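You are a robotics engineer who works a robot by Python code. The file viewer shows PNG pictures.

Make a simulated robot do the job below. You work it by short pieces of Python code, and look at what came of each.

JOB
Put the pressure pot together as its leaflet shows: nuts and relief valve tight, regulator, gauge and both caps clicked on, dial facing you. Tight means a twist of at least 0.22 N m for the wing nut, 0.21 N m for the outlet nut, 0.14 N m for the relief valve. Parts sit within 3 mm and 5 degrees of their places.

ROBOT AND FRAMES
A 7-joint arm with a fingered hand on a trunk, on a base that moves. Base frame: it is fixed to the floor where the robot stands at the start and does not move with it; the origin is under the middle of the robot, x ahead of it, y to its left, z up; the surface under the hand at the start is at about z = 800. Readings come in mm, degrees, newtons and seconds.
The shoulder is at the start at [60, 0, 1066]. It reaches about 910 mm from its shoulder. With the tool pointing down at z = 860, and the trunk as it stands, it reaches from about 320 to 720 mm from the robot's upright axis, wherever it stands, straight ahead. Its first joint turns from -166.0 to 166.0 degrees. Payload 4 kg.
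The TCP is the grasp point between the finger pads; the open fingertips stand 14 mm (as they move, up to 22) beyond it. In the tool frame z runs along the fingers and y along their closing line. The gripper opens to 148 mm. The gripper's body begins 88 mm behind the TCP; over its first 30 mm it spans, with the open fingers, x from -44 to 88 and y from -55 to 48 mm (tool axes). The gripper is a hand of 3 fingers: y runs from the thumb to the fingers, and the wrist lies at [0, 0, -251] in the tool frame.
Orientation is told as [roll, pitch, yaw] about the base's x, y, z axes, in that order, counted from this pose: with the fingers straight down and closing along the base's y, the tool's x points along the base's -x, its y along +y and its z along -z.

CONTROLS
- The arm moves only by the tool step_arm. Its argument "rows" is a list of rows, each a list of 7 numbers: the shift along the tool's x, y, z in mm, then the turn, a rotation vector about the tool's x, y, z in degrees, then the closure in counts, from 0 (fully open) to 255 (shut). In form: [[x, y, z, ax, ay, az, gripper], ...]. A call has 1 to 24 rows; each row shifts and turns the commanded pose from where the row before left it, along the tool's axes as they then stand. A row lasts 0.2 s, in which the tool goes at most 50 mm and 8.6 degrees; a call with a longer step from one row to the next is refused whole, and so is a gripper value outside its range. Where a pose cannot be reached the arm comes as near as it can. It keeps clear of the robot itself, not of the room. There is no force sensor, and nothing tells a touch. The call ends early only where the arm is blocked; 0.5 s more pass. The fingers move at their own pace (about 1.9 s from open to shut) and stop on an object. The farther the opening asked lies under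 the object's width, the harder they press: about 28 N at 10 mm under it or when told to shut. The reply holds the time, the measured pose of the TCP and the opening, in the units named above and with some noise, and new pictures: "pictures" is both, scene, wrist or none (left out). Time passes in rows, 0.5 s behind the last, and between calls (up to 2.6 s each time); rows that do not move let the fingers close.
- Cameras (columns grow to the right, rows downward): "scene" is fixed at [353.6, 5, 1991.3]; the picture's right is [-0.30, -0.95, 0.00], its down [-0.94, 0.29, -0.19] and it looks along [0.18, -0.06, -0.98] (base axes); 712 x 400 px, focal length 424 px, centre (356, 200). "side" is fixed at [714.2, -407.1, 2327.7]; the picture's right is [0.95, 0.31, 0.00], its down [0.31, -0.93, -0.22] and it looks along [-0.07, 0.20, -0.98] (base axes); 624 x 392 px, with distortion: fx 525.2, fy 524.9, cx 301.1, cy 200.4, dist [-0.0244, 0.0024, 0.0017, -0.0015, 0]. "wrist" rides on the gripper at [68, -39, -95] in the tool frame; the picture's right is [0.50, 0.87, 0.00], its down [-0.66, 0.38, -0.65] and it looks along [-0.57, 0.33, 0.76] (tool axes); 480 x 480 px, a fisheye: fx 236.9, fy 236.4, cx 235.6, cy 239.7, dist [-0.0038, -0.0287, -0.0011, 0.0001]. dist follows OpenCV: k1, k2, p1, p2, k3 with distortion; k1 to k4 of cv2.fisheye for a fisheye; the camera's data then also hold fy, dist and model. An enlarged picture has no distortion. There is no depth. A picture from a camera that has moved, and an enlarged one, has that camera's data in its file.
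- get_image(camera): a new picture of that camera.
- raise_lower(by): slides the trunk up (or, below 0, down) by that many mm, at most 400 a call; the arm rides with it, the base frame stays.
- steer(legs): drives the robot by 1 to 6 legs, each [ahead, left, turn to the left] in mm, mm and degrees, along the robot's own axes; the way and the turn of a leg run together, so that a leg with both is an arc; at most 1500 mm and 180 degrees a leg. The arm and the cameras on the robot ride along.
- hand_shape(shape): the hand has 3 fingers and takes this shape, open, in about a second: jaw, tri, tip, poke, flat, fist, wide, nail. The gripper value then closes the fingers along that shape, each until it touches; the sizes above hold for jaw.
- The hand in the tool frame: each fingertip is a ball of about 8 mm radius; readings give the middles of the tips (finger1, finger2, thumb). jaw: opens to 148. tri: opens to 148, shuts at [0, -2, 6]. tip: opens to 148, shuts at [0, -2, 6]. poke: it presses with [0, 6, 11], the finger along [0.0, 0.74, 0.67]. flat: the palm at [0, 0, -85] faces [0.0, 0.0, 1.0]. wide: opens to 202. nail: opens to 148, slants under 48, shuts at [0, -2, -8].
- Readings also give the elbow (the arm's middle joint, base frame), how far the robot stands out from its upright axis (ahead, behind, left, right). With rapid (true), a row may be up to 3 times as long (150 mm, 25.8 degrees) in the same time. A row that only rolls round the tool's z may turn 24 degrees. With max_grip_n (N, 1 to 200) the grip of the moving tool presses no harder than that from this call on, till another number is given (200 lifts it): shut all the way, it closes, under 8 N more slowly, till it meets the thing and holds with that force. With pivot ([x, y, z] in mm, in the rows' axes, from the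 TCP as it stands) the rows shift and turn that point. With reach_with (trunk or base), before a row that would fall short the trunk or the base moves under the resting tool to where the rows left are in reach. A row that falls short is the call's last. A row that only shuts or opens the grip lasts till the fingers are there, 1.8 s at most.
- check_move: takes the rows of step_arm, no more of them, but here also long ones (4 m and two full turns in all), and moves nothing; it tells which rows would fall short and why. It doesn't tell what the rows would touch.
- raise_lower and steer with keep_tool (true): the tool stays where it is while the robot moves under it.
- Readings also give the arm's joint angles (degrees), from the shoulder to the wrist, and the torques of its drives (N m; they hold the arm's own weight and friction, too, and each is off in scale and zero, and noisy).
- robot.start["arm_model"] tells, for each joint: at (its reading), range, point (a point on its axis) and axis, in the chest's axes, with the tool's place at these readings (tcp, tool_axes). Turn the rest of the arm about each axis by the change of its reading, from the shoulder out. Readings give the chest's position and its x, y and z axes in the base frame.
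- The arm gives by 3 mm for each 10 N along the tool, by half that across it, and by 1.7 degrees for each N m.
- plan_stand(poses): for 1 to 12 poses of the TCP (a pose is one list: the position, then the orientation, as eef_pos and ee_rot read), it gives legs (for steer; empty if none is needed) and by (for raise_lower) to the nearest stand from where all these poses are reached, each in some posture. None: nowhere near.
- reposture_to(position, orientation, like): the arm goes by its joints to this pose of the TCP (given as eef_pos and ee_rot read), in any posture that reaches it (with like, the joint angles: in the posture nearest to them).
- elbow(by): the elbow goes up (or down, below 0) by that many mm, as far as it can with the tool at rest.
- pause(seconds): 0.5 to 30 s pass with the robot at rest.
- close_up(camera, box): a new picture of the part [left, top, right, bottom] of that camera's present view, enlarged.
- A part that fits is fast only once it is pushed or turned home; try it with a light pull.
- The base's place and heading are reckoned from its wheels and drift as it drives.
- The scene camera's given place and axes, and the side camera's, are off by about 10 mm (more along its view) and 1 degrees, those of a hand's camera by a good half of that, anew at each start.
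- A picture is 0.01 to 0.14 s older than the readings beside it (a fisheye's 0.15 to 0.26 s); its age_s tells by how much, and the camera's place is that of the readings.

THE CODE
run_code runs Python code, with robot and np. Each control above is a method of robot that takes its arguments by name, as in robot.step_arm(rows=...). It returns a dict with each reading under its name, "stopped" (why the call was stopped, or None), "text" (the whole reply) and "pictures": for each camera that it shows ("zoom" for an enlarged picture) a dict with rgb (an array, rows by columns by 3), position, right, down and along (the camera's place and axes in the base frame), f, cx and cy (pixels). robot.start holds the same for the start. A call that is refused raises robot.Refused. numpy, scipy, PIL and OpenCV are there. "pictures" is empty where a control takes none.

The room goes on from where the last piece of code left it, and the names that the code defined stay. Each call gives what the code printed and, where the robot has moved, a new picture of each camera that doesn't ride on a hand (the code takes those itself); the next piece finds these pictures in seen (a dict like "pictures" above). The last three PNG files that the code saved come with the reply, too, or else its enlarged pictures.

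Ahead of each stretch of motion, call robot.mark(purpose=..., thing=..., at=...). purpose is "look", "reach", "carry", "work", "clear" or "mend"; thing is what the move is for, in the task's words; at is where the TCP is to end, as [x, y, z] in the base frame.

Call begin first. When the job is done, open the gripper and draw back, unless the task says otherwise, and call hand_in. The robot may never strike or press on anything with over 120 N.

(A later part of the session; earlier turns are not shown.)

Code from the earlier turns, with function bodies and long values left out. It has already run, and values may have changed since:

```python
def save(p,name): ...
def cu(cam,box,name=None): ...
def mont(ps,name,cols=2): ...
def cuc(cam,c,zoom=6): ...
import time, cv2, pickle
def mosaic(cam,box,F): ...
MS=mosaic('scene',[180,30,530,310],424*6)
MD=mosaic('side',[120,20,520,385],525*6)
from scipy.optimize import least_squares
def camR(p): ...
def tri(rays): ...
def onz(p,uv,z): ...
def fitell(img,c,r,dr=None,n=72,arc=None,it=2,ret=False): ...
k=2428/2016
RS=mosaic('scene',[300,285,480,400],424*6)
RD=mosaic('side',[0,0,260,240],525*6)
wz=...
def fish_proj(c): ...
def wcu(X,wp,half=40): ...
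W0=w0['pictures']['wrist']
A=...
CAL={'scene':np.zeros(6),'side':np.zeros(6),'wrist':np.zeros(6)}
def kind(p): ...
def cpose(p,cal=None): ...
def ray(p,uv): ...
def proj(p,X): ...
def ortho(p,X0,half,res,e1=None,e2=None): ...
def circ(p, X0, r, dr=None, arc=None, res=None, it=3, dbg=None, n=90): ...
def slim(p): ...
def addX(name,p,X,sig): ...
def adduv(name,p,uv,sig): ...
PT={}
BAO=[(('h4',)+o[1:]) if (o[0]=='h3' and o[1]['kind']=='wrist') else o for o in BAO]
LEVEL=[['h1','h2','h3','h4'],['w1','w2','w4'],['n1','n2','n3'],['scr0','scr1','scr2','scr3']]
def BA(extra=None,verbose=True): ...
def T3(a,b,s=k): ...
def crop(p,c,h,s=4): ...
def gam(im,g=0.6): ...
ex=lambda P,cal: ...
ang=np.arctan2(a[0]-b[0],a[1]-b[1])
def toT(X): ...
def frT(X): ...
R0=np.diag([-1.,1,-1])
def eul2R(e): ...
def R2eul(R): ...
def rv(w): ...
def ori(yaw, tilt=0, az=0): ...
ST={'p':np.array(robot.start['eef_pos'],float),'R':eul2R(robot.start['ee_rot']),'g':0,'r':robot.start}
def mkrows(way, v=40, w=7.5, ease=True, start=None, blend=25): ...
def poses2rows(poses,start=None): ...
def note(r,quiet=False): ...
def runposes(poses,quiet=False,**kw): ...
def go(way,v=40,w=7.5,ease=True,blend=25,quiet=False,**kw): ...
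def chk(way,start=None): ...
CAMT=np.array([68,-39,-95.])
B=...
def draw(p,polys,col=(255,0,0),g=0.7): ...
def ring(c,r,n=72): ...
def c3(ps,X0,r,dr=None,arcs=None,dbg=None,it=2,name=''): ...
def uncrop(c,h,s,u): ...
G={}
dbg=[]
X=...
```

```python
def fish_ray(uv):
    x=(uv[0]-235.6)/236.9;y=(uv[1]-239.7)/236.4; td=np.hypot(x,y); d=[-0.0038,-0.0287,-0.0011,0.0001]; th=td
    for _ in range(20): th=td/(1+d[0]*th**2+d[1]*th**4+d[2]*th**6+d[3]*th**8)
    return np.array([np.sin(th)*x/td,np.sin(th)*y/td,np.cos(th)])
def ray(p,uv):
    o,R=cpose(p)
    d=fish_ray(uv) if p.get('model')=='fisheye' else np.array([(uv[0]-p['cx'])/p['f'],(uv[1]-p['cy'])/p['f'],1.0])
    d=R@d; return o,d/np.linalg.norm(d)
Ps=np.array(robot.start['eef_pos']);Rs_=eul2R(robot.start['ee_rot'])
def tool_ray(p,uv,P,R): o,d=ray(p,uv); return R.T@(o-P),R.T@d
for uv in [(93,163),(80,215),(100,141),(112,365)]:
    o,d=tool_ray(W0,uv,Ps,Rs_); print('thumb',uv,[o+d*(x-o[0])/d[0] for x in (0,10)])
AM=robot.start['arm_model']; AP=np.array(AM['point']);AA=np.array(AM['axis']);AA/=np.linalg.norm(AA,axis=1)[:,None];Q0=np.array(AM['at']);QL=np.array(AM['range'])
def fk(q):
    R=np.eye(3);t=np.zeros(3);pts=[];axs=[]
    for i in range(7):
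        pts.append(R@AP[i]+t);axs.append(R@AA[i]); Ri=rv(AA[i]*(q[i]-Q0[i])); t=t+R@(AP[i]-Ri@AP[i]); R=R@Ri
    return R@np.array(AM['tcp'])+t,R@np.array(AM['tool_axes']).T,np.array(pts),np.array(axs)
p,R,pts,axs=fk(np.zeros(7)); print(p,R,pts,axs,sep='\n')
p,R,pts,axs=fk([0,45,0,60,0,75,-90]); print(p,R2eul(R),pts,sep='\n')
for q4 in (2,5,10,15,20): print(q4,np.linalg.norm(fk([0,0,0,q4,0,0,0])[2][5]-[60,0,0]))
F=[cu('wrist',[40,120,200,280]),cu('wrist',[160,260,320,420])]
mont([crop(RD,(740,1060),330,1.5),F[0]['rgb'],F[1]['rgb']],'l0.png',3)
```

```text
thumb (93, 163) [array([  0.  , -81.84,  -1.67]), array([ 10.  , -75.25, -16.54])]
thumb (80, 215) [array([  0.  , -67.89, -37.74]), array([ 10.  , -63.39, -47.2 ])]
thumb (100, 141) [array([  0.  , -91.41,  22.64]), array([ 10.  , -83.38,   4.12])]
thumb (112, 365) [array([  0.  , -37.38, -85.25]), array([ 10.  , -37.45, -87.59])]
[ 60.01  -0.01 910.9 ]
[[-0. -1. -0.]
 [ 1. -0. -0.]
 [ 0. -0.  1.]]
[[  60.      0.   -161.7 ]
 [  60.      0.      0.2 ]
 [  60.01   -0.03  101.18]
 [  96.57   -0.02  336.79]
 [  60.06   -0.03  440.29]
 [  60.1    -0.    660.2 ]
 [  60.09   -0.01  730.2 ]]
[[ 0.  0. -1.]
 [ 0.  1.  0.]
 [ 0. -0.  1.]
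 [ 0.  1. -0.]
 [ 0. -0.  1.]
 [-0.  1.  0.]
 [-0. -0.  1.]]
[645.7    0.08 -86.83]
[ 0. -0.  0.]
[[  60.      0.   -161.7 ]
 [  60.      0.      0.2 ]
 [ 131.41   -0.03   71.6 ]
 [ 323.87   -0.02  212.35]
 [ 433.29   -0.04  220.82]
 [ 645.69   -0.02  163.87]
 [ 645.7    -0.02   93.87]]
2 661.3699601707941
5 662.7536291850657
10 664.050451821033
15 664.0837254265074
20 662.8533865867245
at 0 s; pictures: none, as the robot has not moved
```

View /workdir/runs/start0/l0.png

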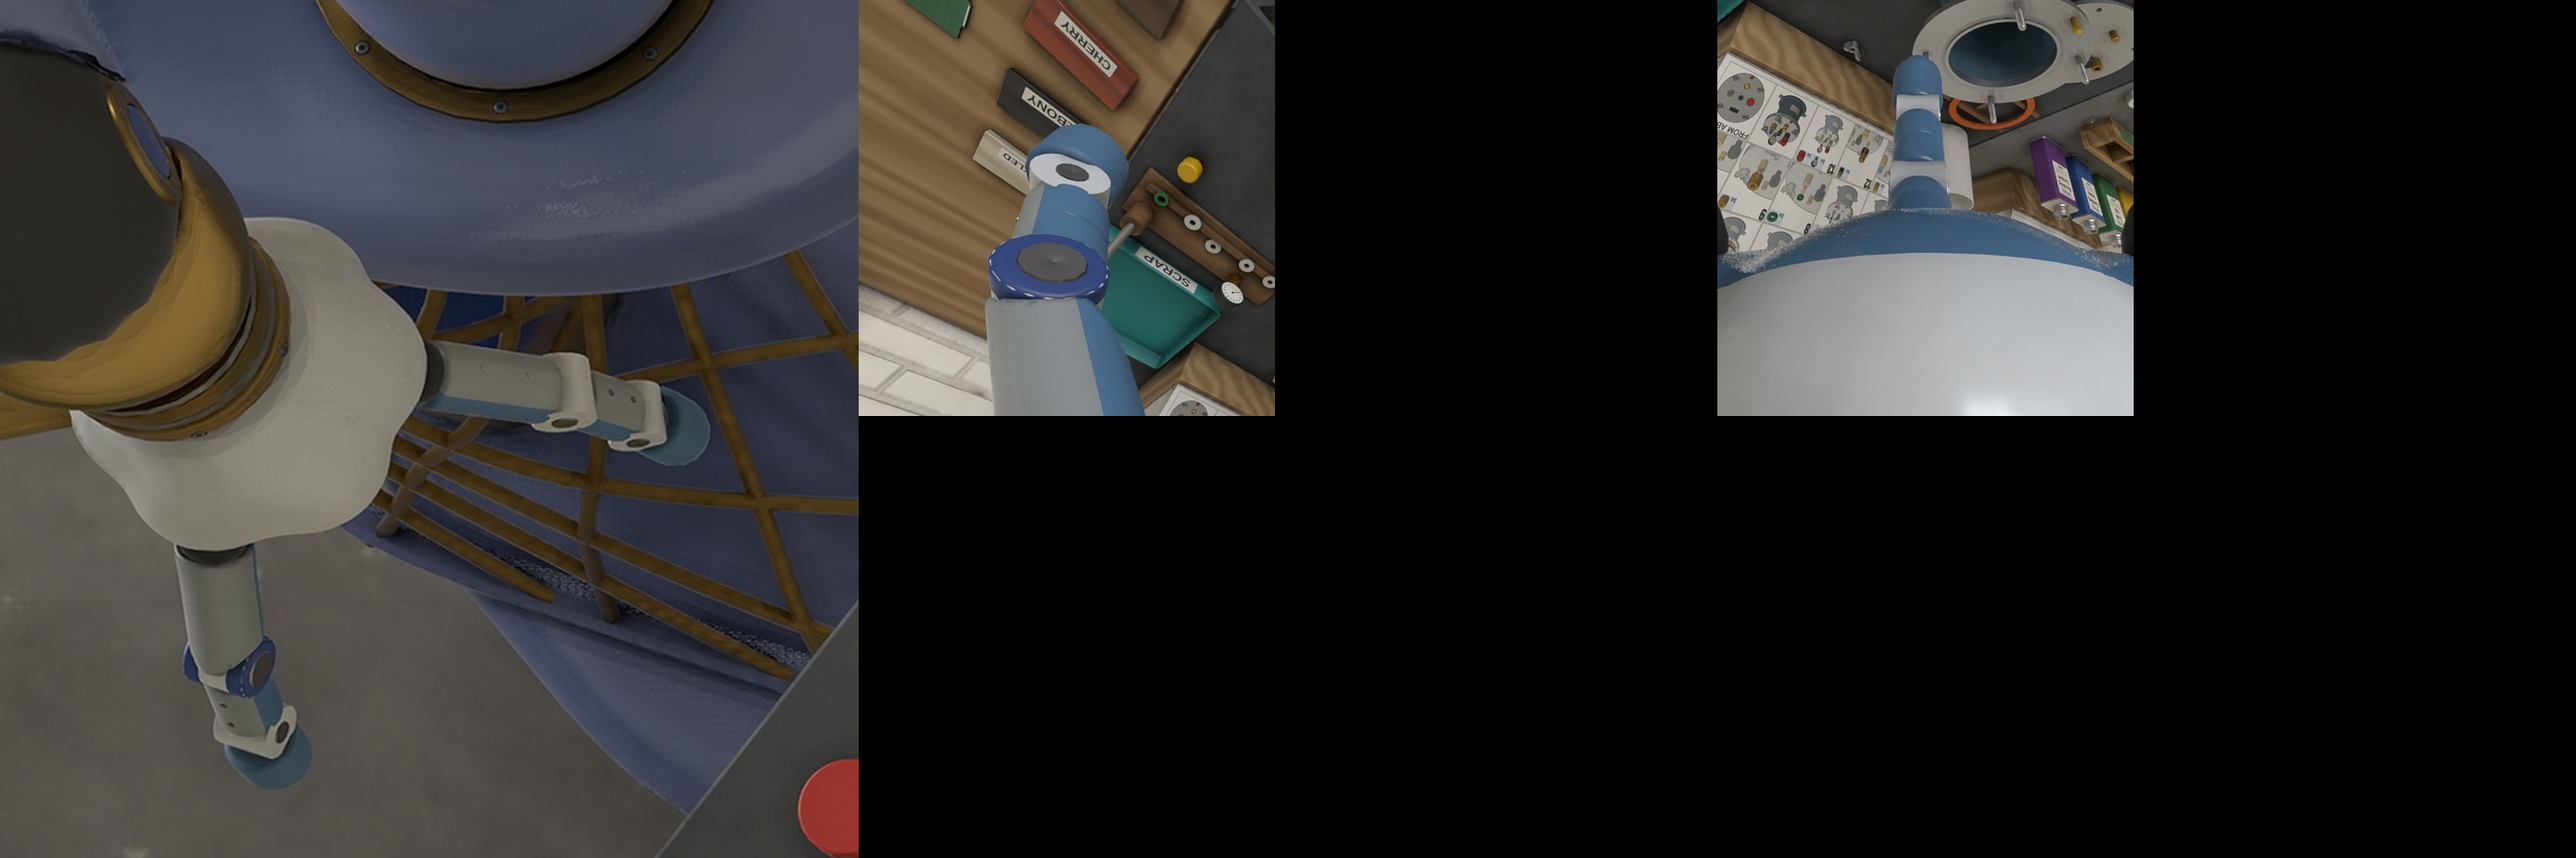

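```python
print('platform S',[onz(RS,uv,850)[:2].round() for uv in [(120,680),(150,530),(200,415),(250,350),(313,300),(380,272),(450,259),(550,267),(700,335),(790,425),(860,520),(940,680)]])
print('platform D',[onz(RD,uv,850)[:2].round() for uv in [(490,197),(700,225),(850,262),(1000,325),(1120,430),(1190,550),(1212,660),(1180,790),(1080,885),(980,935),(880,957),(700,945),(225,750),(140,630)]])
print('base S z100',[onz(RS,uv,100)[:2].round() for uv in [(150,520),(130,440),(105,400),(108,355),(160,310),(203,260),(235,207),(290,188),(410,97),(570,100),(612,88),(668,102),(750,133),(795,127),(827,160),(862,285),(875,380),(862,520)]])
print('base S z200',[onz(RS,uv,200)[:2].round() for uv in [(235,207),(290,188),(410,97),(570,100),(612,88),(875,380),(862,520)]])
for nm,p,uvs in [('R legs',B[2],[(243,255),(240,240),(230,275),(275,287),(287,310),(268,330)]),('L legs',B[3],[(157,157),(133,172),(190,197),(180,180)]),('far',B[4],[(163,147),(145,155)])]:
    print(nm,[toT(onz(p,uv,0))[:2].round() for uv in uvs])
print('can',[toT(T3(a,b)[0]) for a,b in []])
Z=cuc('scene',(140,160)); Z2=cuc('side',(440,50)); mont([Z,Z2],'l0.png')
```

```text
platform S [array([107., 191.]), array([160., 161.]), array([199., 127.]), array([218.,  99.]), array([229.,  66.]), array([231.,  35.]), array([227.,   5.]), array([211., -35.]), array([165., -88.]), array([ 118., -112.]), array([  73., -128.]), array([   4., -138.])]
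platform D [array([-219.,  200.]), array([-110.,  220.]), array([-29., 225.]), array([ 57., 217.]), array([137., 182.]), array([194., 132.]), array([225.,  81.]), array([235.,  12.]), array([206., -50.]), array([169., -89.]), array([ 128., -115.]), array([  42., -137.]), array([-220., -119.]), array([-287.,  -74.])]
base S z100 [array([ 41., 265.]), array([ 97., 263.]), array([128., 272.]), array([157., 261.]), array([175., 217.]), array([199., 177.]), array([227., 144.]), array([227., 103.]), array([262.,   0.]), array([ 225., -109.]), array([ 224., -141.]), array([ 202., -177.]), array([ 163., -226.]), array([ 157., -258.]), array([ 129., -272.]), array([  40., -267.]), array([ -24., -253.]), array([-109., -213.])]
base S z200 [array([233., 137.]), array([234.,  97.]), array([267.,   0.]), array([ 231., -104.]), array([ 230., -134.]), array([  -4., -240.]), array([ -85., -201.])]
R legs [array([ 330., -325.]), array([ 321., -337.]), array([ 358., -323.]), array([ 322., -273.]), array([ 328., -245.]), array([ 364., -248.])]
L legs [array([330., 526.]), array([361., 523.]), array([328., 600.]), array([325., 572.])]
far [array([ 331., 1244.]), array([ 363., 1241.])]
can []
at 0 s; pictures: l0.png
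```

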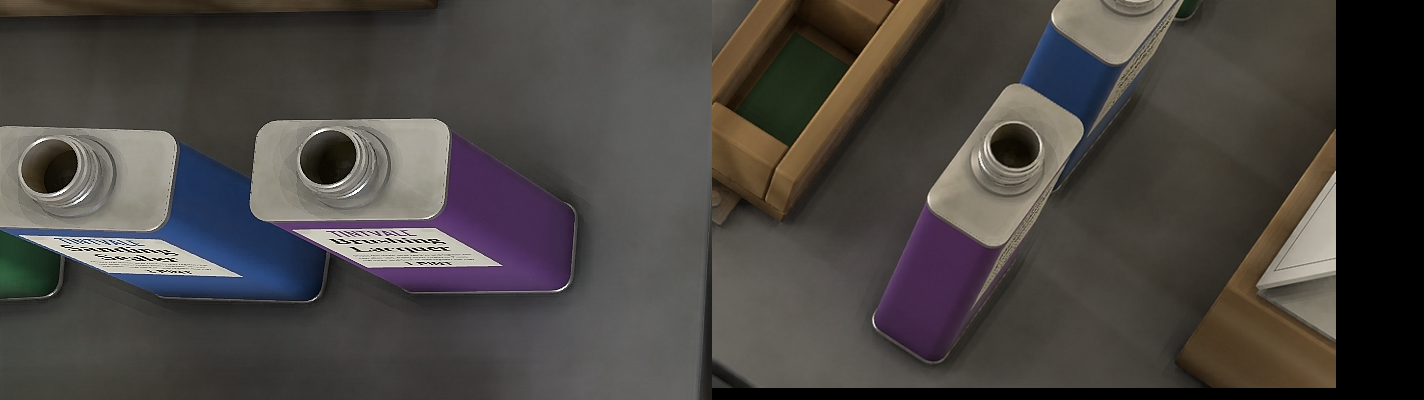

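```python
PLAT=np.array([(234,35),(226,81),(196,132),(140,182),(57,217),(-29,225),(-110,220),(-219,200),(-295,130),(-320,35),(-287,-74),(-220,-119),(-100,-141),(4,-139),(73,-130),(128,-115),(169,-89),(209,-48),(229,5)],float)
hb=[(268,0),(236,137),(215,185),(178,235),(158,262),(128,274),(40,280),(-24,255),(-109,215),(-200,160),(-285,100),(-302,0)]
BASE=np.array(hb+[(x,-y) for x,y in hb[-2:0:-1]],float)
MAST=np.array([(-90,-75),(-90,75),(-250,75),(-250,-75)],float)
POT=np.array([444.6,156.4])
LEGS=[np.array([(325,a),(363,a),(363,b),(325,b)],float) for a,b in [(-282,-245),(-360,-323),(523,558),(573,610),(1244,1280)]]
def place(poly,c,h): a=np.radians(h); return poly@np.array([[np.cos(a),np.sin(a)],[-np.sin(a),np.cos(a)]])+np.array(c[:2])
def pd(poly,x): return -cv2.pointPolygonTest(poly.astype(np.float32),(float(x[0]),float(x[1])),True)
def clear(c,h):
    B_=place(BASE,c,h); return min(pd(B_,x) for L in LEGS for x in L), pd(place(PLAT,c,h),POT)-110, 294-place(MAST,c,h)[:,0].max()
def sh(c,h): return place(np.array([[60.,0]]),c,h)[0]
from scipy.optimize import minimize
def bestst(tg,c0,h,m=(20,15,15)):
    r=minimize(lambda c:np.linalg.norm(sh(c,h)-tg),c0,constraints=[{'type':'ineq','fun':lambda c:np.array(clear(c,h))-m}],method='COBYLA',options={'rhobeg':20,'maxiter':400}); return r.x,r.fun
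for h in range(-30,121,15):
    c,d=bestst(np.array([987,486]),[120,200],h); print('L',h,c,sh(c,h),round(d),np.round(clear(c,h)))
for h in range(-90,121,15):
    c,d=bestst(np.array([945,-187]),[100,0],h); print('R',h,c,sh(c,h),round(d),np.round(clear(c,h)))
for h in range(-60,61,15):
    c,d=bestst(np.array([980,-250]),[300,-700],h); print('W',h,c,sh(c,h),round(d),np.round(clear(c,h)))
for h in range(-60,61,15):
    c,d=bestst(np.array([987,486]),[300,920],h); print('LB',h,c,sh(c,h),round(d),np.round(clear(c,h)))
```

```text
L -30 [113.69 301.04] [165.66 271.04] 849 [ 20.  15. 221.]
L -15 [116.16 277.17] [174.12 261.64] 843 [ 20.  15. 245.]
L 0 [132.11 274.5 ] [192.11 274.5 ] 823 [ 20.  15. 252.]
L 15 [156.   270.43] [213.96 285.95] 799 [ 20.  15. 206.]
L 30 [178.22 269.55] [230.18 299.55] 779 [ 20.  15. 156.]
L 45 [199.8 270. ] [242.23 312.42] 765 [ 20.  15. 105.]
L 60 [204.88 265.8 ] [234.88 317.76] 771 [20. 15. 69.]
L 75 [200.87 270.74] [216.4  328.69] 786 [20. 15. 44.]
L 90 [179.24 269.  ] [179.24 329.  ] 823 [20. 15. 40.]
L 105 [141.85 269.62] [126.32 327.58] 875 [20. 26. 15.]
L 120 [ 89.05 332.54] [ 59.05 384.5 ] 933 [20. 35. 15.]
R -90 [110.92 -26.64] [110.92 -86.64] 840 [ 20.  15. 108.]
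R -75 [135.71 -27.61] [151.24 -85.57] 800 [ 20.  15. 109.]
R -60 [147.41 -26.34] [177.41 -78.3 ] 775 [ 20.  15. 127.]
R -45 [146.29 -25.24] [188.72 -67.67] 766 [ 20.  15. 158.]
R -30 [146.37 -24.72] [198.33 -54.72] 758 [ 20.  15. 188.]
R -15 [134.78 -16.69] [192.74 -32.22] 768 [ 20.  15. 227.]
R 0 [123.06  -8.73] [183.06  -8.73] 783 [ 20.  15. 261.]
R 15 [117.69   1.97] [175.65  17.5 ] 796 [ 20.  15. 244.]
R 30 [133.12 -10.  ] [185.08  20.  ] 788 [ 20.  15. 201.]
R 45 [157.56 -27.94] [199.99  14.49] 772 [ 20.  15. 147.]
R 60 [176.6  -29.21] [206.6   22.76] 768 [21. 15. 97.]
R 75 [192.49 -11.22] [208.02  46.73] 773 [20. 15. 52.]
R 90 [197.89  36.27] [197.89  96.27] 799 [20. 15. 21.]
R 105 [141.85  19.78] [126.32  77.74] 860 [20. 84. 15.]
R 120 [ 89.05 -27.88] [59.05 24.08] 911 [ 20. 151.  15.]
W -60 [ 259.05 -620.95] [ 289.05 -672.91] 810 [ 20. 392.  15.]
W -45 [ 289.61 -619.46] [ 332.03 -661.88] 768 [ 20. 398.  15.]
W -30 [ 319.44 -620.55] [ 371.4  -650.55] 729 [ 20. 428.  15.]
W -15 [ 346.52 -628.1 ] [ 404.48 -643.63] 697 [ 20. 452.  15.]
W 0 [ 369.  -643.5] [ 429.  -643.5] 677 [ 20. 472.  15.]
W 15 [ 346.52 -671.06] [ 404.48 -655.53] 704 [ 20. 501.  15.]
W 30 [ 319.44 -685.9 ] [ 371.4 -655.9] 732 [ 20. 512.  15.]
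W 45 [ 289.61 -658.77] [ 332.03 -616.34] 744 [ 20. 483.  15.]
W 60 [ 259.05 -633.61] [ 289.05 -581.64] 766 [ 20. 462.  15.]
LB -60 [259.05 883.61] [289.05 831.64] 779 [ 20. 425.  15.]
LB -45 [289.61 908.77] [332.03 866.34] 757 [ 20. 462.  15.]
LB -30 [319.44 935.9 ] [371.4 905.9] 745 [ 20. 508.  15.]
LB -15 [346.52 921.06] [404.48 905.53] 718 [ 20. 510.  15.]
LB 0 [369.  893.5] [429.  893.5] 691 [ 20. 492.  15.]
LB 15 [346.52 878.1 ] [404.48 893.63] 711 [ 20. 472.  15.]
LB 30 [319.44 870.55] [371.4  900.55] 742 [ 20. 448.  15.]
LB 45 [289.61 869.46] [332.03 911.88] 781 [ 20. 415.  15.]
LB 60 [259.05 870.95] [289.05 922.91] 823 [ 20. 392.  15.]
at 0 s; pictures: none, as the robot has not moved
```

```python
LIN=np.array([929.6,223.5,943.0])
robot.mark(purpose='reach',thing='liner',at=[930,224,935])
r=robot.raise_lower(by=85); print(r['text'])
ST['p']=ST['p']+[0,0,85]; note(r)
W1=robot.get_image(camera='wrist')['pictures']['wrist']; print(W1['position'],W1['along'])
def wobs(n,wp,r_,dr=1.2,dbg=None,half=40,sig=4e-4,X=None,add=True,arc=None):
    X=PT[n] if X is None else X
    p=wcu2(X,wp,half); c,rr,e=circ(p,X,r_,dr=dr,dbg=dbg,arc=arc)
    if add: addX(n,p,c,sig)
    print(n,'d',c-X,'r',round(rr,2),'e',round(e,2)); return p,c
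def wcu2(X,wp,half=40):
    uv=proj(wp,X)[0]; x=min(max(uv[0],half),480-half);y=min(max(uv[1],half),480-half)
    return cu('wrist',[x-half,y-half,x+half,y+half])
dbg=[]; nb=len(BAO)
for n,r_ in [('gr',5.2),('w4',4.1),('w3',4.1),('w2',4.1),('w1',4.1),('on',5.2),('n1',4.1),('h4',4.7),('h3',4.7)]:
    wobs(n,W1,r_,dr=1.8,dbg=dbg)
mont(dbg,'l0.png',5); save(W1,'w.png')
```

```text
clock: 1.6
eef_pos: [214.4, -253.4, 1257.2]
ee_rot: [0.0, 0.0, 0.0]
finger_gap: 147.8
shape: jaw
fingertips: [[71.3, 40.5, 5.9], [-71.2, 40.5, 6.2], [0.6, -82.1, 5.6]]
joint angles: [7.4, -15.6, -40.1, 103.9, -9.9, 88.2, -136.1]
joint torques: [0.21, -2.08, 1.69, -7.58, -0.05, 0.07, 0.01]
elbow: [-4.7, -12.4, 1483.6]
trunk travel left (down, up): [-586.0, 4.0]
robot x, y, heading: [1.4, -0.9, -0.2]
stands out: [297.0, 285.0, 324.0, 344.0]
chest position: [-0.5, 1.0, 1152.0]
chest axes: [[1.0, 0.0, 0.0], [0.0, 1.0, 0.0], [0.0, 0.0, 1.0]]
t 1.6 pos [214.4, -253.4, 1257.2] rot [0.0, 0.0, 0.0] err [-0.4  0.4 -0.5] [0. 0. 0.] gap 147.8 q [7.4, -15.6, -40.1, 103.9, -9.9, 88.2, -136.1] tau [0.21, -2.08, 1.69, -7.58, -0.05, 0.07, 0.01] chest [-0.5, 1.0, 1152.0]  
[ 149.1 -292.3 1353.3] [ 0.57  0.33 -0.76]
gr d [2.2 0.8 0. ] r 5.34 e 0.01
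w4 d [2.14 0.73 0.  ] r 4.23 e 0.0
w3 d [2.29 1.1  0.  ] r 4.23 e 0.01
w2 d [1.32 1.12 0.  ] r 3.5 e 0.17
w1 d [1.29 0.89 0.  ] r 3.41 e 0.17
on d [1.69 1.2  0.  ] r 5.41 e 0.01
n1 d [1.32 1.02 0.  ] r 2.96 e 0.31
h4 d [1.8  2.42 0.  ] r 4.68 e 0.04
h3 d [1.76 2.32 0.  ] r 4.61 e 0.02
at 2 s; pictures: scene, side, l0.png, w.png
```

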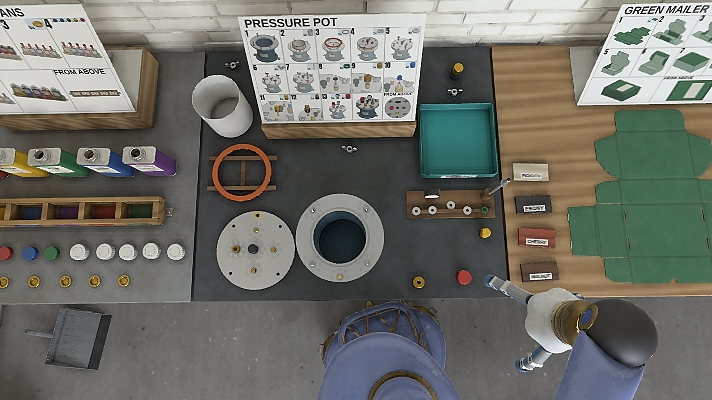

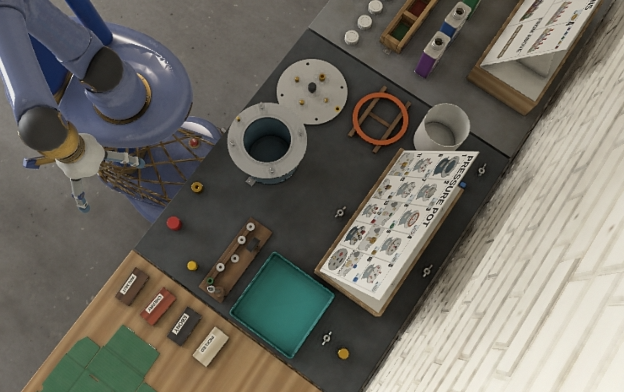

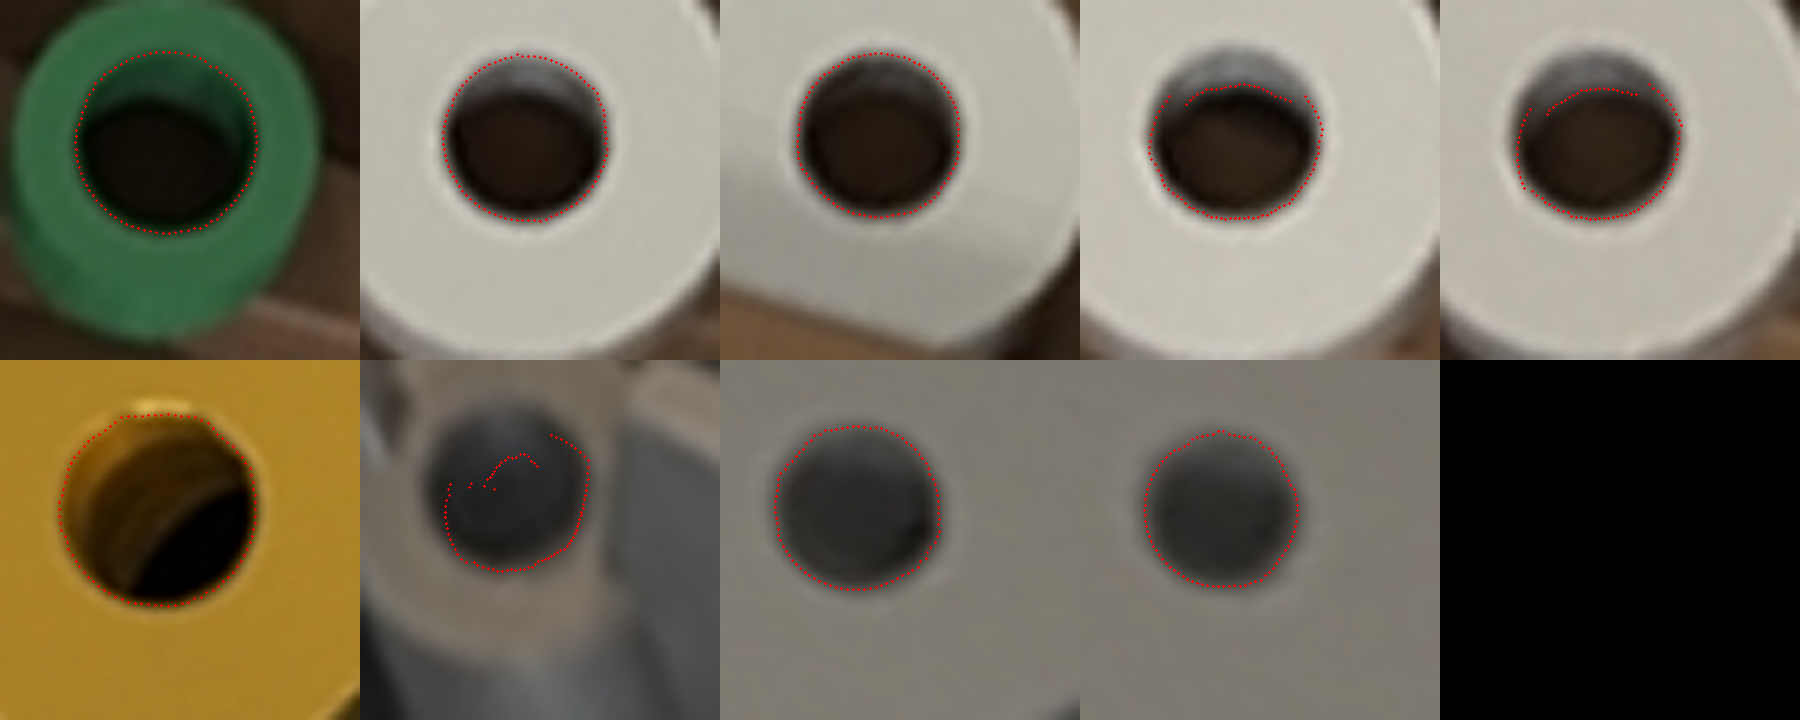

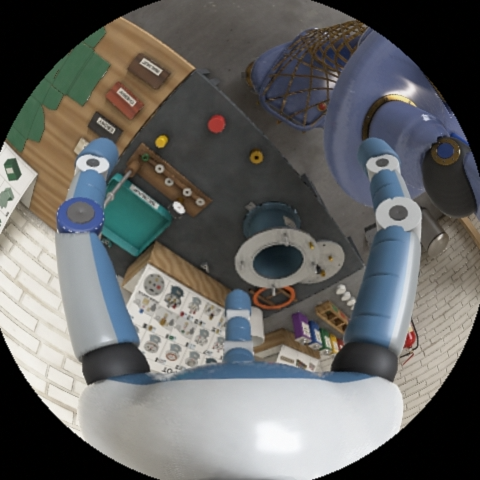

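```python
np.set_printoptions(precision=4,suppress=True,linewidth=170)
print(W0['right'],W0['down'],W0['along']); print(W1['right'],W1['down'],W1['along'])
for i in range(4):
    r=robot.pause(seconds=0.5); w=robot.get_image(camera='wrist')['pictures']['wrist']
    print(r['eef_pos'],r['ee_rot'],w['position'],w['right'],w['along'],r['joint angles'],r['joint torques'],r['chest position'],r['robot x, y, heading'])
np.set_printoptions(precision=2,suppress=True,linewidth=170)
```

```text
[-0.4986  0.8668 -0.0001] [0.6555 0.3772 0.6542] [ 0.5672  0.3262 -0.7563]
[-0.4994  0.8663  0.0012] [0.6558 0.3772 0.6539] [ 0.5661  0.3274 -0.7566]
[214.4, -253.5, 1257.6] [0.0, 0.0, 0.0] [ 149.1 -292.3 1353.7] [-0.4994  0.8663  0.0008] [ 0.5664  0.3272 -0.7565] [7.4, -15.6, -40.0, 103.8, -9.9, 88.2, -136.1] [0.31, -1.75, 1.4, -7.5, 0.0, -0.01, -0.02] [-0.5, 0.9, 1152.0] [1.4, -0.9, -0.2]
[214.4, -253.5, 1257.6] [0.0, 0.0, 0.0] [ 149.1 -292.3 1353.7] [-0.4994  0.8663  0.0008] [ 0.5664  0.3271 -0.7565] [7.4, -15.6, -40.0, 103.8, -9.9, 88.3, -136.1] [0.37, -1.76, 1.54, -7.41, -0.06, 0.03, -0.03] [-0.5, 0.9, 1152.0] [1.4, -0.9, -0.2]
[214.4, -253.5, 1257.7] [0.0, 0.0, 0.0] [ 149.1 -292.3 1353.7] [-0.4994  0.8663  0.0008] [ 0.5664  0.3272 -0.7565] [7.4, -15.6, -40.0, 103.8, -9.9, 88.3, -136.1] [0.36, -1.61, 1.5, -7.37, -0.03, 0.02, -0.05] [-0.5, 0.9, 1152.0] [1.4, -0.9, -0.2]
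[214.4, -253.5, 1257.7] [0.0, 0.0, 0.0] [ 149.1 -292.3 1353.8] [-0.4994  0.8663  0.0008] [ 0.5664  0.3272 -0.7565] [7.4, -15.6, -40.0, 103.8, -9.9, 88.3, -136.1] [0.36, -1.82, 1.52, -7.42, -0.07, -0.02, -0.01] [-0.5, 0.9, 1152.0] [1.4, -0.9, -0.2]
at 4 s; pictures: scene, side
```

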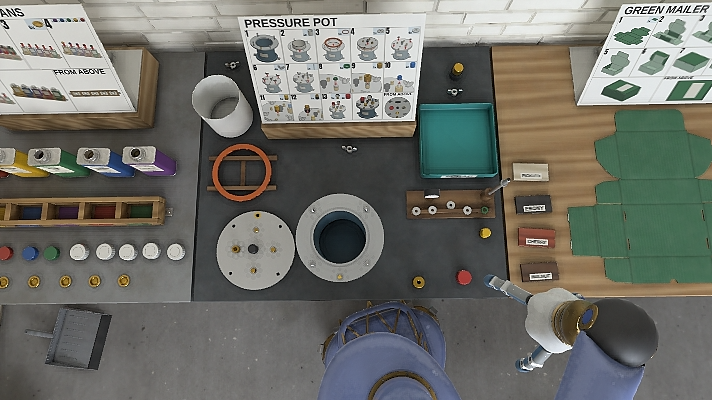

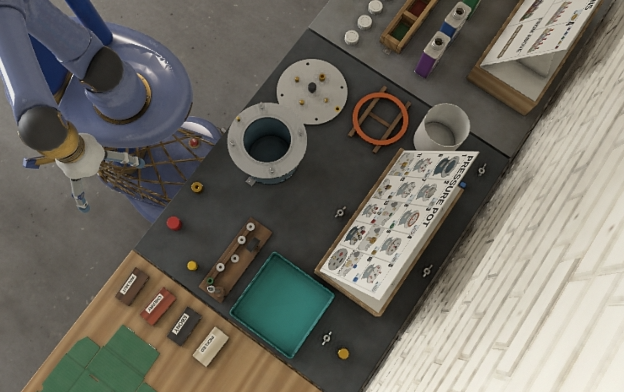

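```python
RC0=R0.T@camR(W0)   # camera axes in tool frame
print(RC0.T)
STAND={0:np.zeros(3)}; CUR={'s':0,'v':None}; SCEN={0:np.zeros(2)}
VIEWS={}
def standT(s,d=None):
    d=STAND[s] if d is None else d; Rz=rv([0,0,d[2]]); c=np.append(SCEN[s],0); return Rz,c+np.array([d[0],d[1],0])-Rz@c
def o2w(p,R=None,s=None):
    Rz,t=standT(CUR['s'] if s is None else s); return (Rz@np.array(p,float)+t) if R is None else (Rz@np.array(p,float)+t,Rz@R)
def w2o(p,R=None,s=None):
    Rz,t=standT(CUR['s'] if s is None else s); return (Rz.T@(np.array(p,float)-t)) if R is None else (Rz.T@(np.array(p,float)-t),Rz.T@R)
def newview(r,w):
    i=len(VIEWS); VIEWS[i]={'P':np.array(r['eef_pos'],float),'R':eul2R(r['ee_rot']),'s':CUR['s'],'e':np.zeros(6),'rep':(np.array(w['position']),camR(w)),'cmd':(ST['p'].copy(),ST['R'].copy()),'q':r['joint angles']}; return i
def vpose(i,e=None,d=None):
    V=VIEWS[i]; e=V['e'] if e is None else e; Rz,t=standT(V['s'],d)
    return Rz@(V['P']+e[:3])+t,Rz@rv(e[3:])@V['R']
def kind(p): return 'wrist' if 'view' in p else p.get('kind') or ('scene' if np.allclose(p['position'],MS['position'],atol=1) else 'side')
def cpose(p,cal=None):
    d=(cal or CAL)[kind(p)]
    if 'view' in p:
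        P,Rt=vpose(p['view']); o=P+Rt@CAMT; R=Rt@RC0
    else: o=np.array(p['position'],float); R=camR(p)
    return o+R@d[:3],R@rv(d[3:])
def slim(p):
    return {'view':p['view']} if 'view' in p else {'position':np.array(p['position'],float),'right':p['right'],'down':p['down'],'along':p['along'],'kind':kind(p)}
def cu(cam,box,name=None):
    p=dict(robot.close_up(camera=cam,box=[float(b) for b in box])['pictures']['zoom'])
    if cam=='wrist': p['view']=CUR['v']
    if name: save(p,name)
    return p
def wpic(name=None):
    w=dict(robot.get_image(camera='wrist')['pictures']['wrist']); w['view']=CUR['v']=newview(ST['r'],w); CUR['w']=w
    if name: save(w,name)
    return w
# convert the old entries
W0['view']=newview(robot.start,W0); VIEWS[0]['cmd']=(VIEWS[0]['P'],VIEWS[0]['R'])
for p in A+B+wz: p['view']=0
BAO=[(n,{'view':0},d,s) if p['kind']=='wrist' else (n,p,d,s) for n,p,d,s in BAO[:nb]]
note(r,True); W1=wpic(); dbg=[]
for n,r_ in [('gr',5.3),('w4',11.4),('w3',4.2),('w2',4.2),('w1',4.2),('on',5.3),('n1',4.2),('h4',4.7),('h3',4.7)]:
    if n=='w4': r_=4.2
    wobs(n,W1,r_,dr=0.9,dbg=dbg)
mont(dbg,'l0.png',5)
from scipy.sparse import lil_matrix
EXTRA=[lambda P,S:[(P['w3'][2]-809)/1.0]]
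RIG=[]   # (name, stand, xyz in robot frame id) handled in EXTRA
def BA(verbose=True,sv=(0.35,0.05)):
    names=sorted({o[0] for o in BAO}); idx={n:i for i,n in enumerate(names)}
    vs=sorted({o[1]['view'] for o in BAO if 'view' in o[1]}); ss=sorted(s for s in STAND if s>0)
    n1=18+3*len(names); n2=n1+6*len(vs)
    x0=np.concatenate([CAL['scene'],CAL['side'],CAL['wrist']]+[PT[n] for n in names]+[VIEWS[v]['e'] for v in vs]+[STAND[s] for s in ss])
    cams=['scene','side']+vs; ci=np.array([cams.index(o[1]['view'] if 'view' in o[1] else kind(o[1])) for o in BAO]); pi=np.array([idx[o[0]] for o in BAO]); D=np.array([o[2] for o in BAO]); SG=np.array([o[3] for o in BAO])
    fx=[(np.array(MS['position']),camR(MS)),(np.array(MD['position']),camR(MD))]
    def res(x):
        P=x[18:n1].reshape(-1,3); E=x[n1:n2].reshape(-1,6); S={0:np.zeros(3)}; S.update({s:x[n2+3*i:n2+3*i+3] for i,s in enumerate(ss)})
        O=[];RR=[]
        for j in range(2): d=x[6*j:6*j+6]; o,R=fx[j]; O.append(o+R@d[:3]); RR.append(R@rv(d[3:]))
        d=x[12:18]; ct=CAMT+RC0@d[:3]; Rc=RC0@rv(d[3:])
        for j,v in enumerate(vs):
            Pv,Rt=vpose(v,E[j],S[VIEWS[v]['s']]); O.append(Pv+Rt@ct); RR.append(Rt@Rc)
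        O=np.array(O);RR=np.array(RR); c=np.einsum('nij,ni->nj',RR[ci],P[pi]-O[ci]); c/=np.linalg.norm(c,axis=1)[:,None]
        out=[((c-D)/SG[:,None]).ravel(),x[:18]/(np.repeat([1,1,.55],6)*np.tile([8,8,14,.8,.8,.8],3)),(E/np.repeat(sv,3)).ravel()]+[S[s]/[30,30,3] for s in ss]
        for g in LEVEL:
            z=np.array([P[idx[n],2] for n in g if n in idx]); out.append((z-z.mean())/0.1)
        rr=np.array([np.hypot(*(P[idx['scr%d'%i],:2]-[60,0])) for i in range(4)]); out.append((rr-rr.mean())/0.3)
        PP={n:P[i] for n,i in idx.items()}
        for f in EXTRA: out.append(np.array(f(PP,S),float).ravel())
        return np.concatenate(out)
    r=least_squares(res,x0,loss='soft_l1',f_scale=2,x_scale='jac',max_nfev=40); x=r.x
    CAL.update(scene=x[:6],side=x[6:12],wrist=x[12:18])
    for n,i in idx.items(): PT[n]=x[18+3*i:21+3*i]
    for j,v in enumerate(vs): VIEWS[v]['e']=x[n1+6*j:n1+6*j+6]
    for i,s in enumerate(ss): STAND[s]=x[n2+3*i:n2+3*i+3]
    sd=np.sqrt(np.diag(np.linalg.inv(r.jac.T@r.jac)))
    print('cost',round(r.cost,1),'n',len(BAO),'wrist',CAL['wrist'],'sd',sd[12:18],'stands',{s:STAND[s] for s in ss},sd[n2:])
    if verbose:
        for v in vs: print('view',v,VIEWS[v]['e'])
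        for n,i in idx.items(): print(n,PT[n],sd[18+3*i:21+3*i],[round(float(np.linalg.norm(r.fun[3*j:3*j+3])),1) for j,o in enumerate(BAO) if o[0]==n])
BA()
```

```text
[[ 0.5   0.87  0.  ]
 [-0.66  0.38 -0.65]
 [-0.57  0.33  0.76]]
gr d [-0.72  0.    0.  ] r 5.33 e 0.01
w4 d [-0.67  0.08  0.  ] r 4.22 e 0.01
w3 d [-0.64  0.15  0.  ] r 4.22 e 0.0
w2 d [-0.54  0.25  0.  ] r 4.24 e 0.01
w1 d [-0.33  0.54  0.  ] r 4.27 e 0.01
on d [-0.75  0.44  0.  ] r 5.41 e 0.01
n1 d [-0.27  0.52  0.  ] r 4.18 e 0.0
h4 d [-0.72  0.59  0.  ] r 4.69 e 0.01
h3 d [-0.46  0.93  0.  ] r 4.63 e 0.01
cost 6.3 n 57 wrist [-0.    5.21 -3.77 -0.4  -0.05 -0.03] sd [1.65 2.03 2.48 0.13 0.22 0.24] stands {} []
view 0 [-0.08  0.03  0.08  0.    0.    0.  ]
view 1 [ 0.1  -0.02 -0.05 -0.   -0.   -0.  ]
bore [471.43  19.34 952.71] [2.07 2.14 1.34] [0.1, 0.2]
gr [ 434.31 -388.32  818.82] [2.71 2.81 1.08] [0.4, 0.3, 0.2, 0.4]
h1 [609.5  299.35 808.29] [3.26 3.14 1.31] [0.2, 0.3]
h2 [567.39 173.76 808.3 ] [2.78 2.74 1.31] [0.2, 0.3]
h3 [483.81 341.51 808.3 ] [2.91 2.69 1.31] [0.3, 0.4, 0.2]
h4 [441.73 215.84 808.28] [2.36 2.21 1.31] [0.2, 0.3, 0.2, 0.4]
hk [618.2  226.59 808.35] [3.11 3.05 1.35] [0.0, 0.0]
n1 [724.38 -81.38 811.98] [3.27 3.51 1.22] [0.1, 0.1, 0.4, 0.3]
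n2 [1087.67  175.49  811.99] [5.16 5.36 1.23] [0.1, 0.1]
n3 [ 796.75 -433.18  811.99] [4.12 4.5  1.23] [0.2, 0.2]
on [ 302.75 -145.52  828.  ] [1.55 1.52 1.19] [0.4, 0.5, 0.5, 0.1]
scr0 [125.81 -34.54 900.65] [0.77 0.54 1.68] [0.2, 0.4]
scr1 [131.    22.65 900.64] [0.78 0.55 1.68] [0.3, 0.3]
scr2 [ 81.9  -71.19 900.65] [0.91 0.49 1.68] [0.5, 0.6]
scr3 [ 93.71  66.32 900.64] [0.95 0.47 1.68] [0.8, 1.2]
tube [ 472.81 -408.32 1003.5 ] [2.82 2.98 1.46] [0.0, 0.1]
w1 [ 490.31 -205.29  816.81] [2.38 2.53 1.05] [0.3, 0.4, 0.1, 0.9]
w2 [ 479.15 -249.54  816.79] [2.44 2.58 1.05] [0.3, 0.3, 0.2, 0.1]
w3 [ 477.49 -305.57  808.8 ] [2.58 2.73 1.  ] [0.1, 0.1, 0.2, 0.2]
w4 [ 448.33 -342.57  816.8 ] [2.59 2.71 1.05] [0.1, 0.3, 0.1, 0.3]
at 4 s; pictures: l0.png
```

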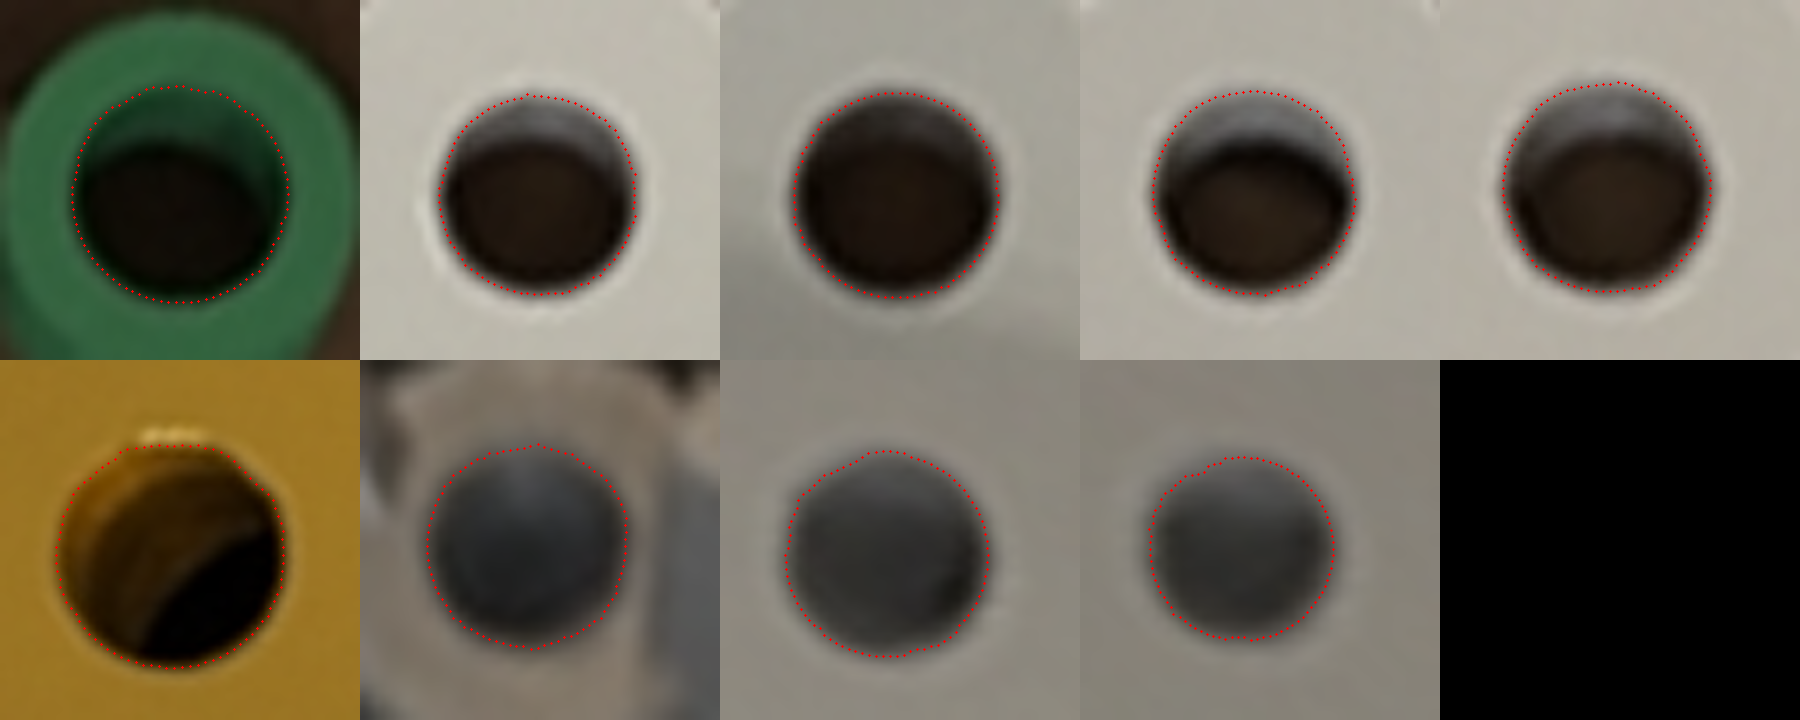

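```python
def arcpath(c,h,leg,n=20):
    out=[]
    for t in np.linspace(0,1,n+1):
        th=np.radians(leg[2])*t; a,b=(np.sin(th)/th,(1-np.cos(th))/th) if abs(th)>1e-6 else (1,0)
        d=np.array([a*leg[0]-b*leg[1],b*leg[0]+a*leg[1]])*t; out.append((place(d[None],c,h)[0],h+leg[2]*t))
    return out
def legto(c,h,c1,h1):
    d=place((np.array(c1)-c)[None],(0,0),-h)[0]; th=np.radians(h1-h); a,b=(np.sin(th)/th,(1-np.cos(th))/th) if abs(th)>1e-6 else (1,0)
    return [float(x) for x in np.linalg.solve([[a,-b],[b,a]],d)]+[float(h1-h)]
pth=arcpath((0,0),np.degrees(ang),[210,175,28]); print(pth[-1],np.min([clear(c,h) for c,h in pth],0))
def resync(r):
    ST['p']=np.array(r['eef_pos'],float); ST['R']=eul2R(r['ee_rot']); note(r)
r=robot.steer(legs=[[210,175,28]]); print(r['text']); resync(r)
```

```text
(array([ 88.92, 255.62]), np.float64(45.014025132429154)) [ 90.71  73.49 215.66]
clock: 5.9
eef_pos: [467.0, 91.4, 1258.5]
ee_rot: [0.0, 0.0, 27.7]
finger_gap: 147.8
shape: jaw
fingertips: [[71.3, 40.5, 5.9], [-71.2, 40.5, 6.2], [0.6, -82.1, 5.6]]
joint angles: [7.4, -15.6, -40.0, 103.8, -9.9, 88.3, -136.1]
joint torques: [0.37, -1.82, 1.38, -7.5, -0.06, 0.01, -0.01]
elbow: [158.9, 199.3, 1484.7]
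trunk travel left (down, up): [-586.0, 4.0]
robot x, y, heading: [158.5, 215.8, 27.8]
stands out: [298.0, 350.0, 324.0, 344.0]
chest position: [159.2, 215.8, 1151.0]
chest axes: [[0.8843, 0.4669, -0.0003], [-0.4669, 0.8843, -0.0002], [0.0002, 0.0003, 1.0]]
t 5.9 pos [467.0, 91.4, 1258.5] rot [0.0, 0.0, 27.7] err [0. 0. 0.] [0. 0. 0.] gap 147.8 q [7.4, -15.6, -40.0, 103.8, -9.9, 88.3, -136.1] tau [0.37, -1.82, 1.38, -7.5, -0.06, 0.01, -0.01] chest [159.2, 215.8, 1151.0]
at 6 s; pictures: scene, side
```

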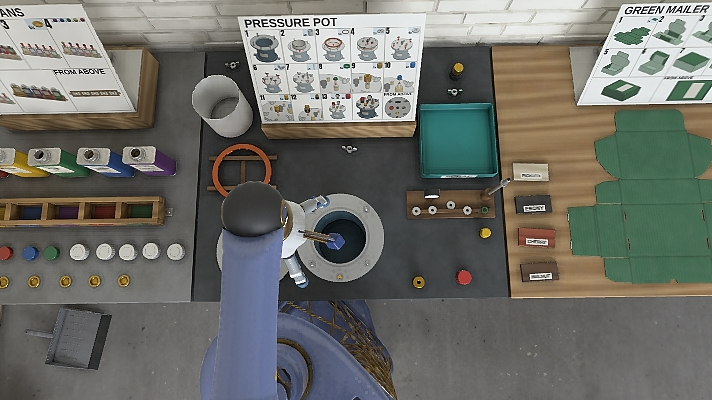

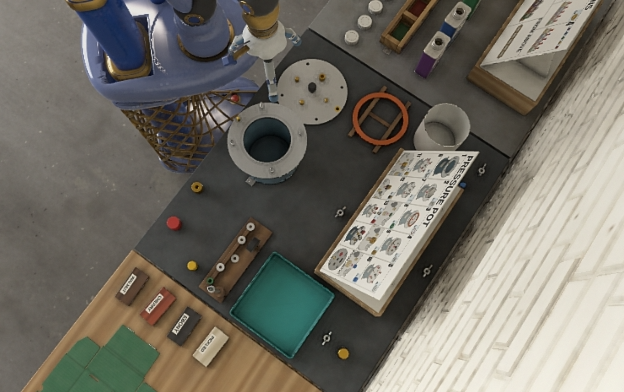

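```python
def newstand():
    s=max(STAND)+1; r=ST['r']; c=np.array(r['robot x, y, heading'][:2],float)
    cw=o2w(np.append(c,0)); STAND[s]=np.array([cw[0]-c[0],cw[1]-c[1],STAND[CUR['s']][2]]); SCEN[s]=c; CUR['s']=s
def basepose():
    r=ST['r']; ch=np.array(r['chest position'],float); ax=np.array(r['chest axes'],float).T
    p,R=o2w(ch,ax); return toT(p)[:2],np.degrees(np.arctan2(R[1,0],R[0,0])+ang)
newstand(); w=wpic('w.png')
RD2=mosaic('side',[70,0,280,190],525*6); save(RD2,'l1.png')
print({n:proj(w,PT[n])[0] for n in PT})
```

```text
{'h1': array([232.48, 196.58]), 'h2': array([219.06, 152.03]), 'h3': array([280.92, 186.98]), 'h4': array([272.71, 140.54]), 'hk': array([214.34, 178.  ]), 'w1': array([153.3 ,  18.71]), 'w2': array([147.9 ,   6.86]), 'w3': array([138.7 ,  -2.42]), 'w4': array([141.17, -14.52]), 'gr': array([138.15, -22.29]), 'on': array([241.55,  -7.38]), 'n1': array([109.34, 113.59]), 'n2': array([ 98.63, 239.57]), 'n3': array([38.08, 61.98]), 'tube': array([ 91.84, -19.56]), 'bore': array([209.54,  82.04]), 'scr0': array([349.26,   2.55]), 'scr1': array([362.22,  23.17]), 'scr2': array([353.9 ,  -9.35]), 'scr3': array([384.15,  38.08])}
at 6 s; pictures: w.png, l1.png
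```

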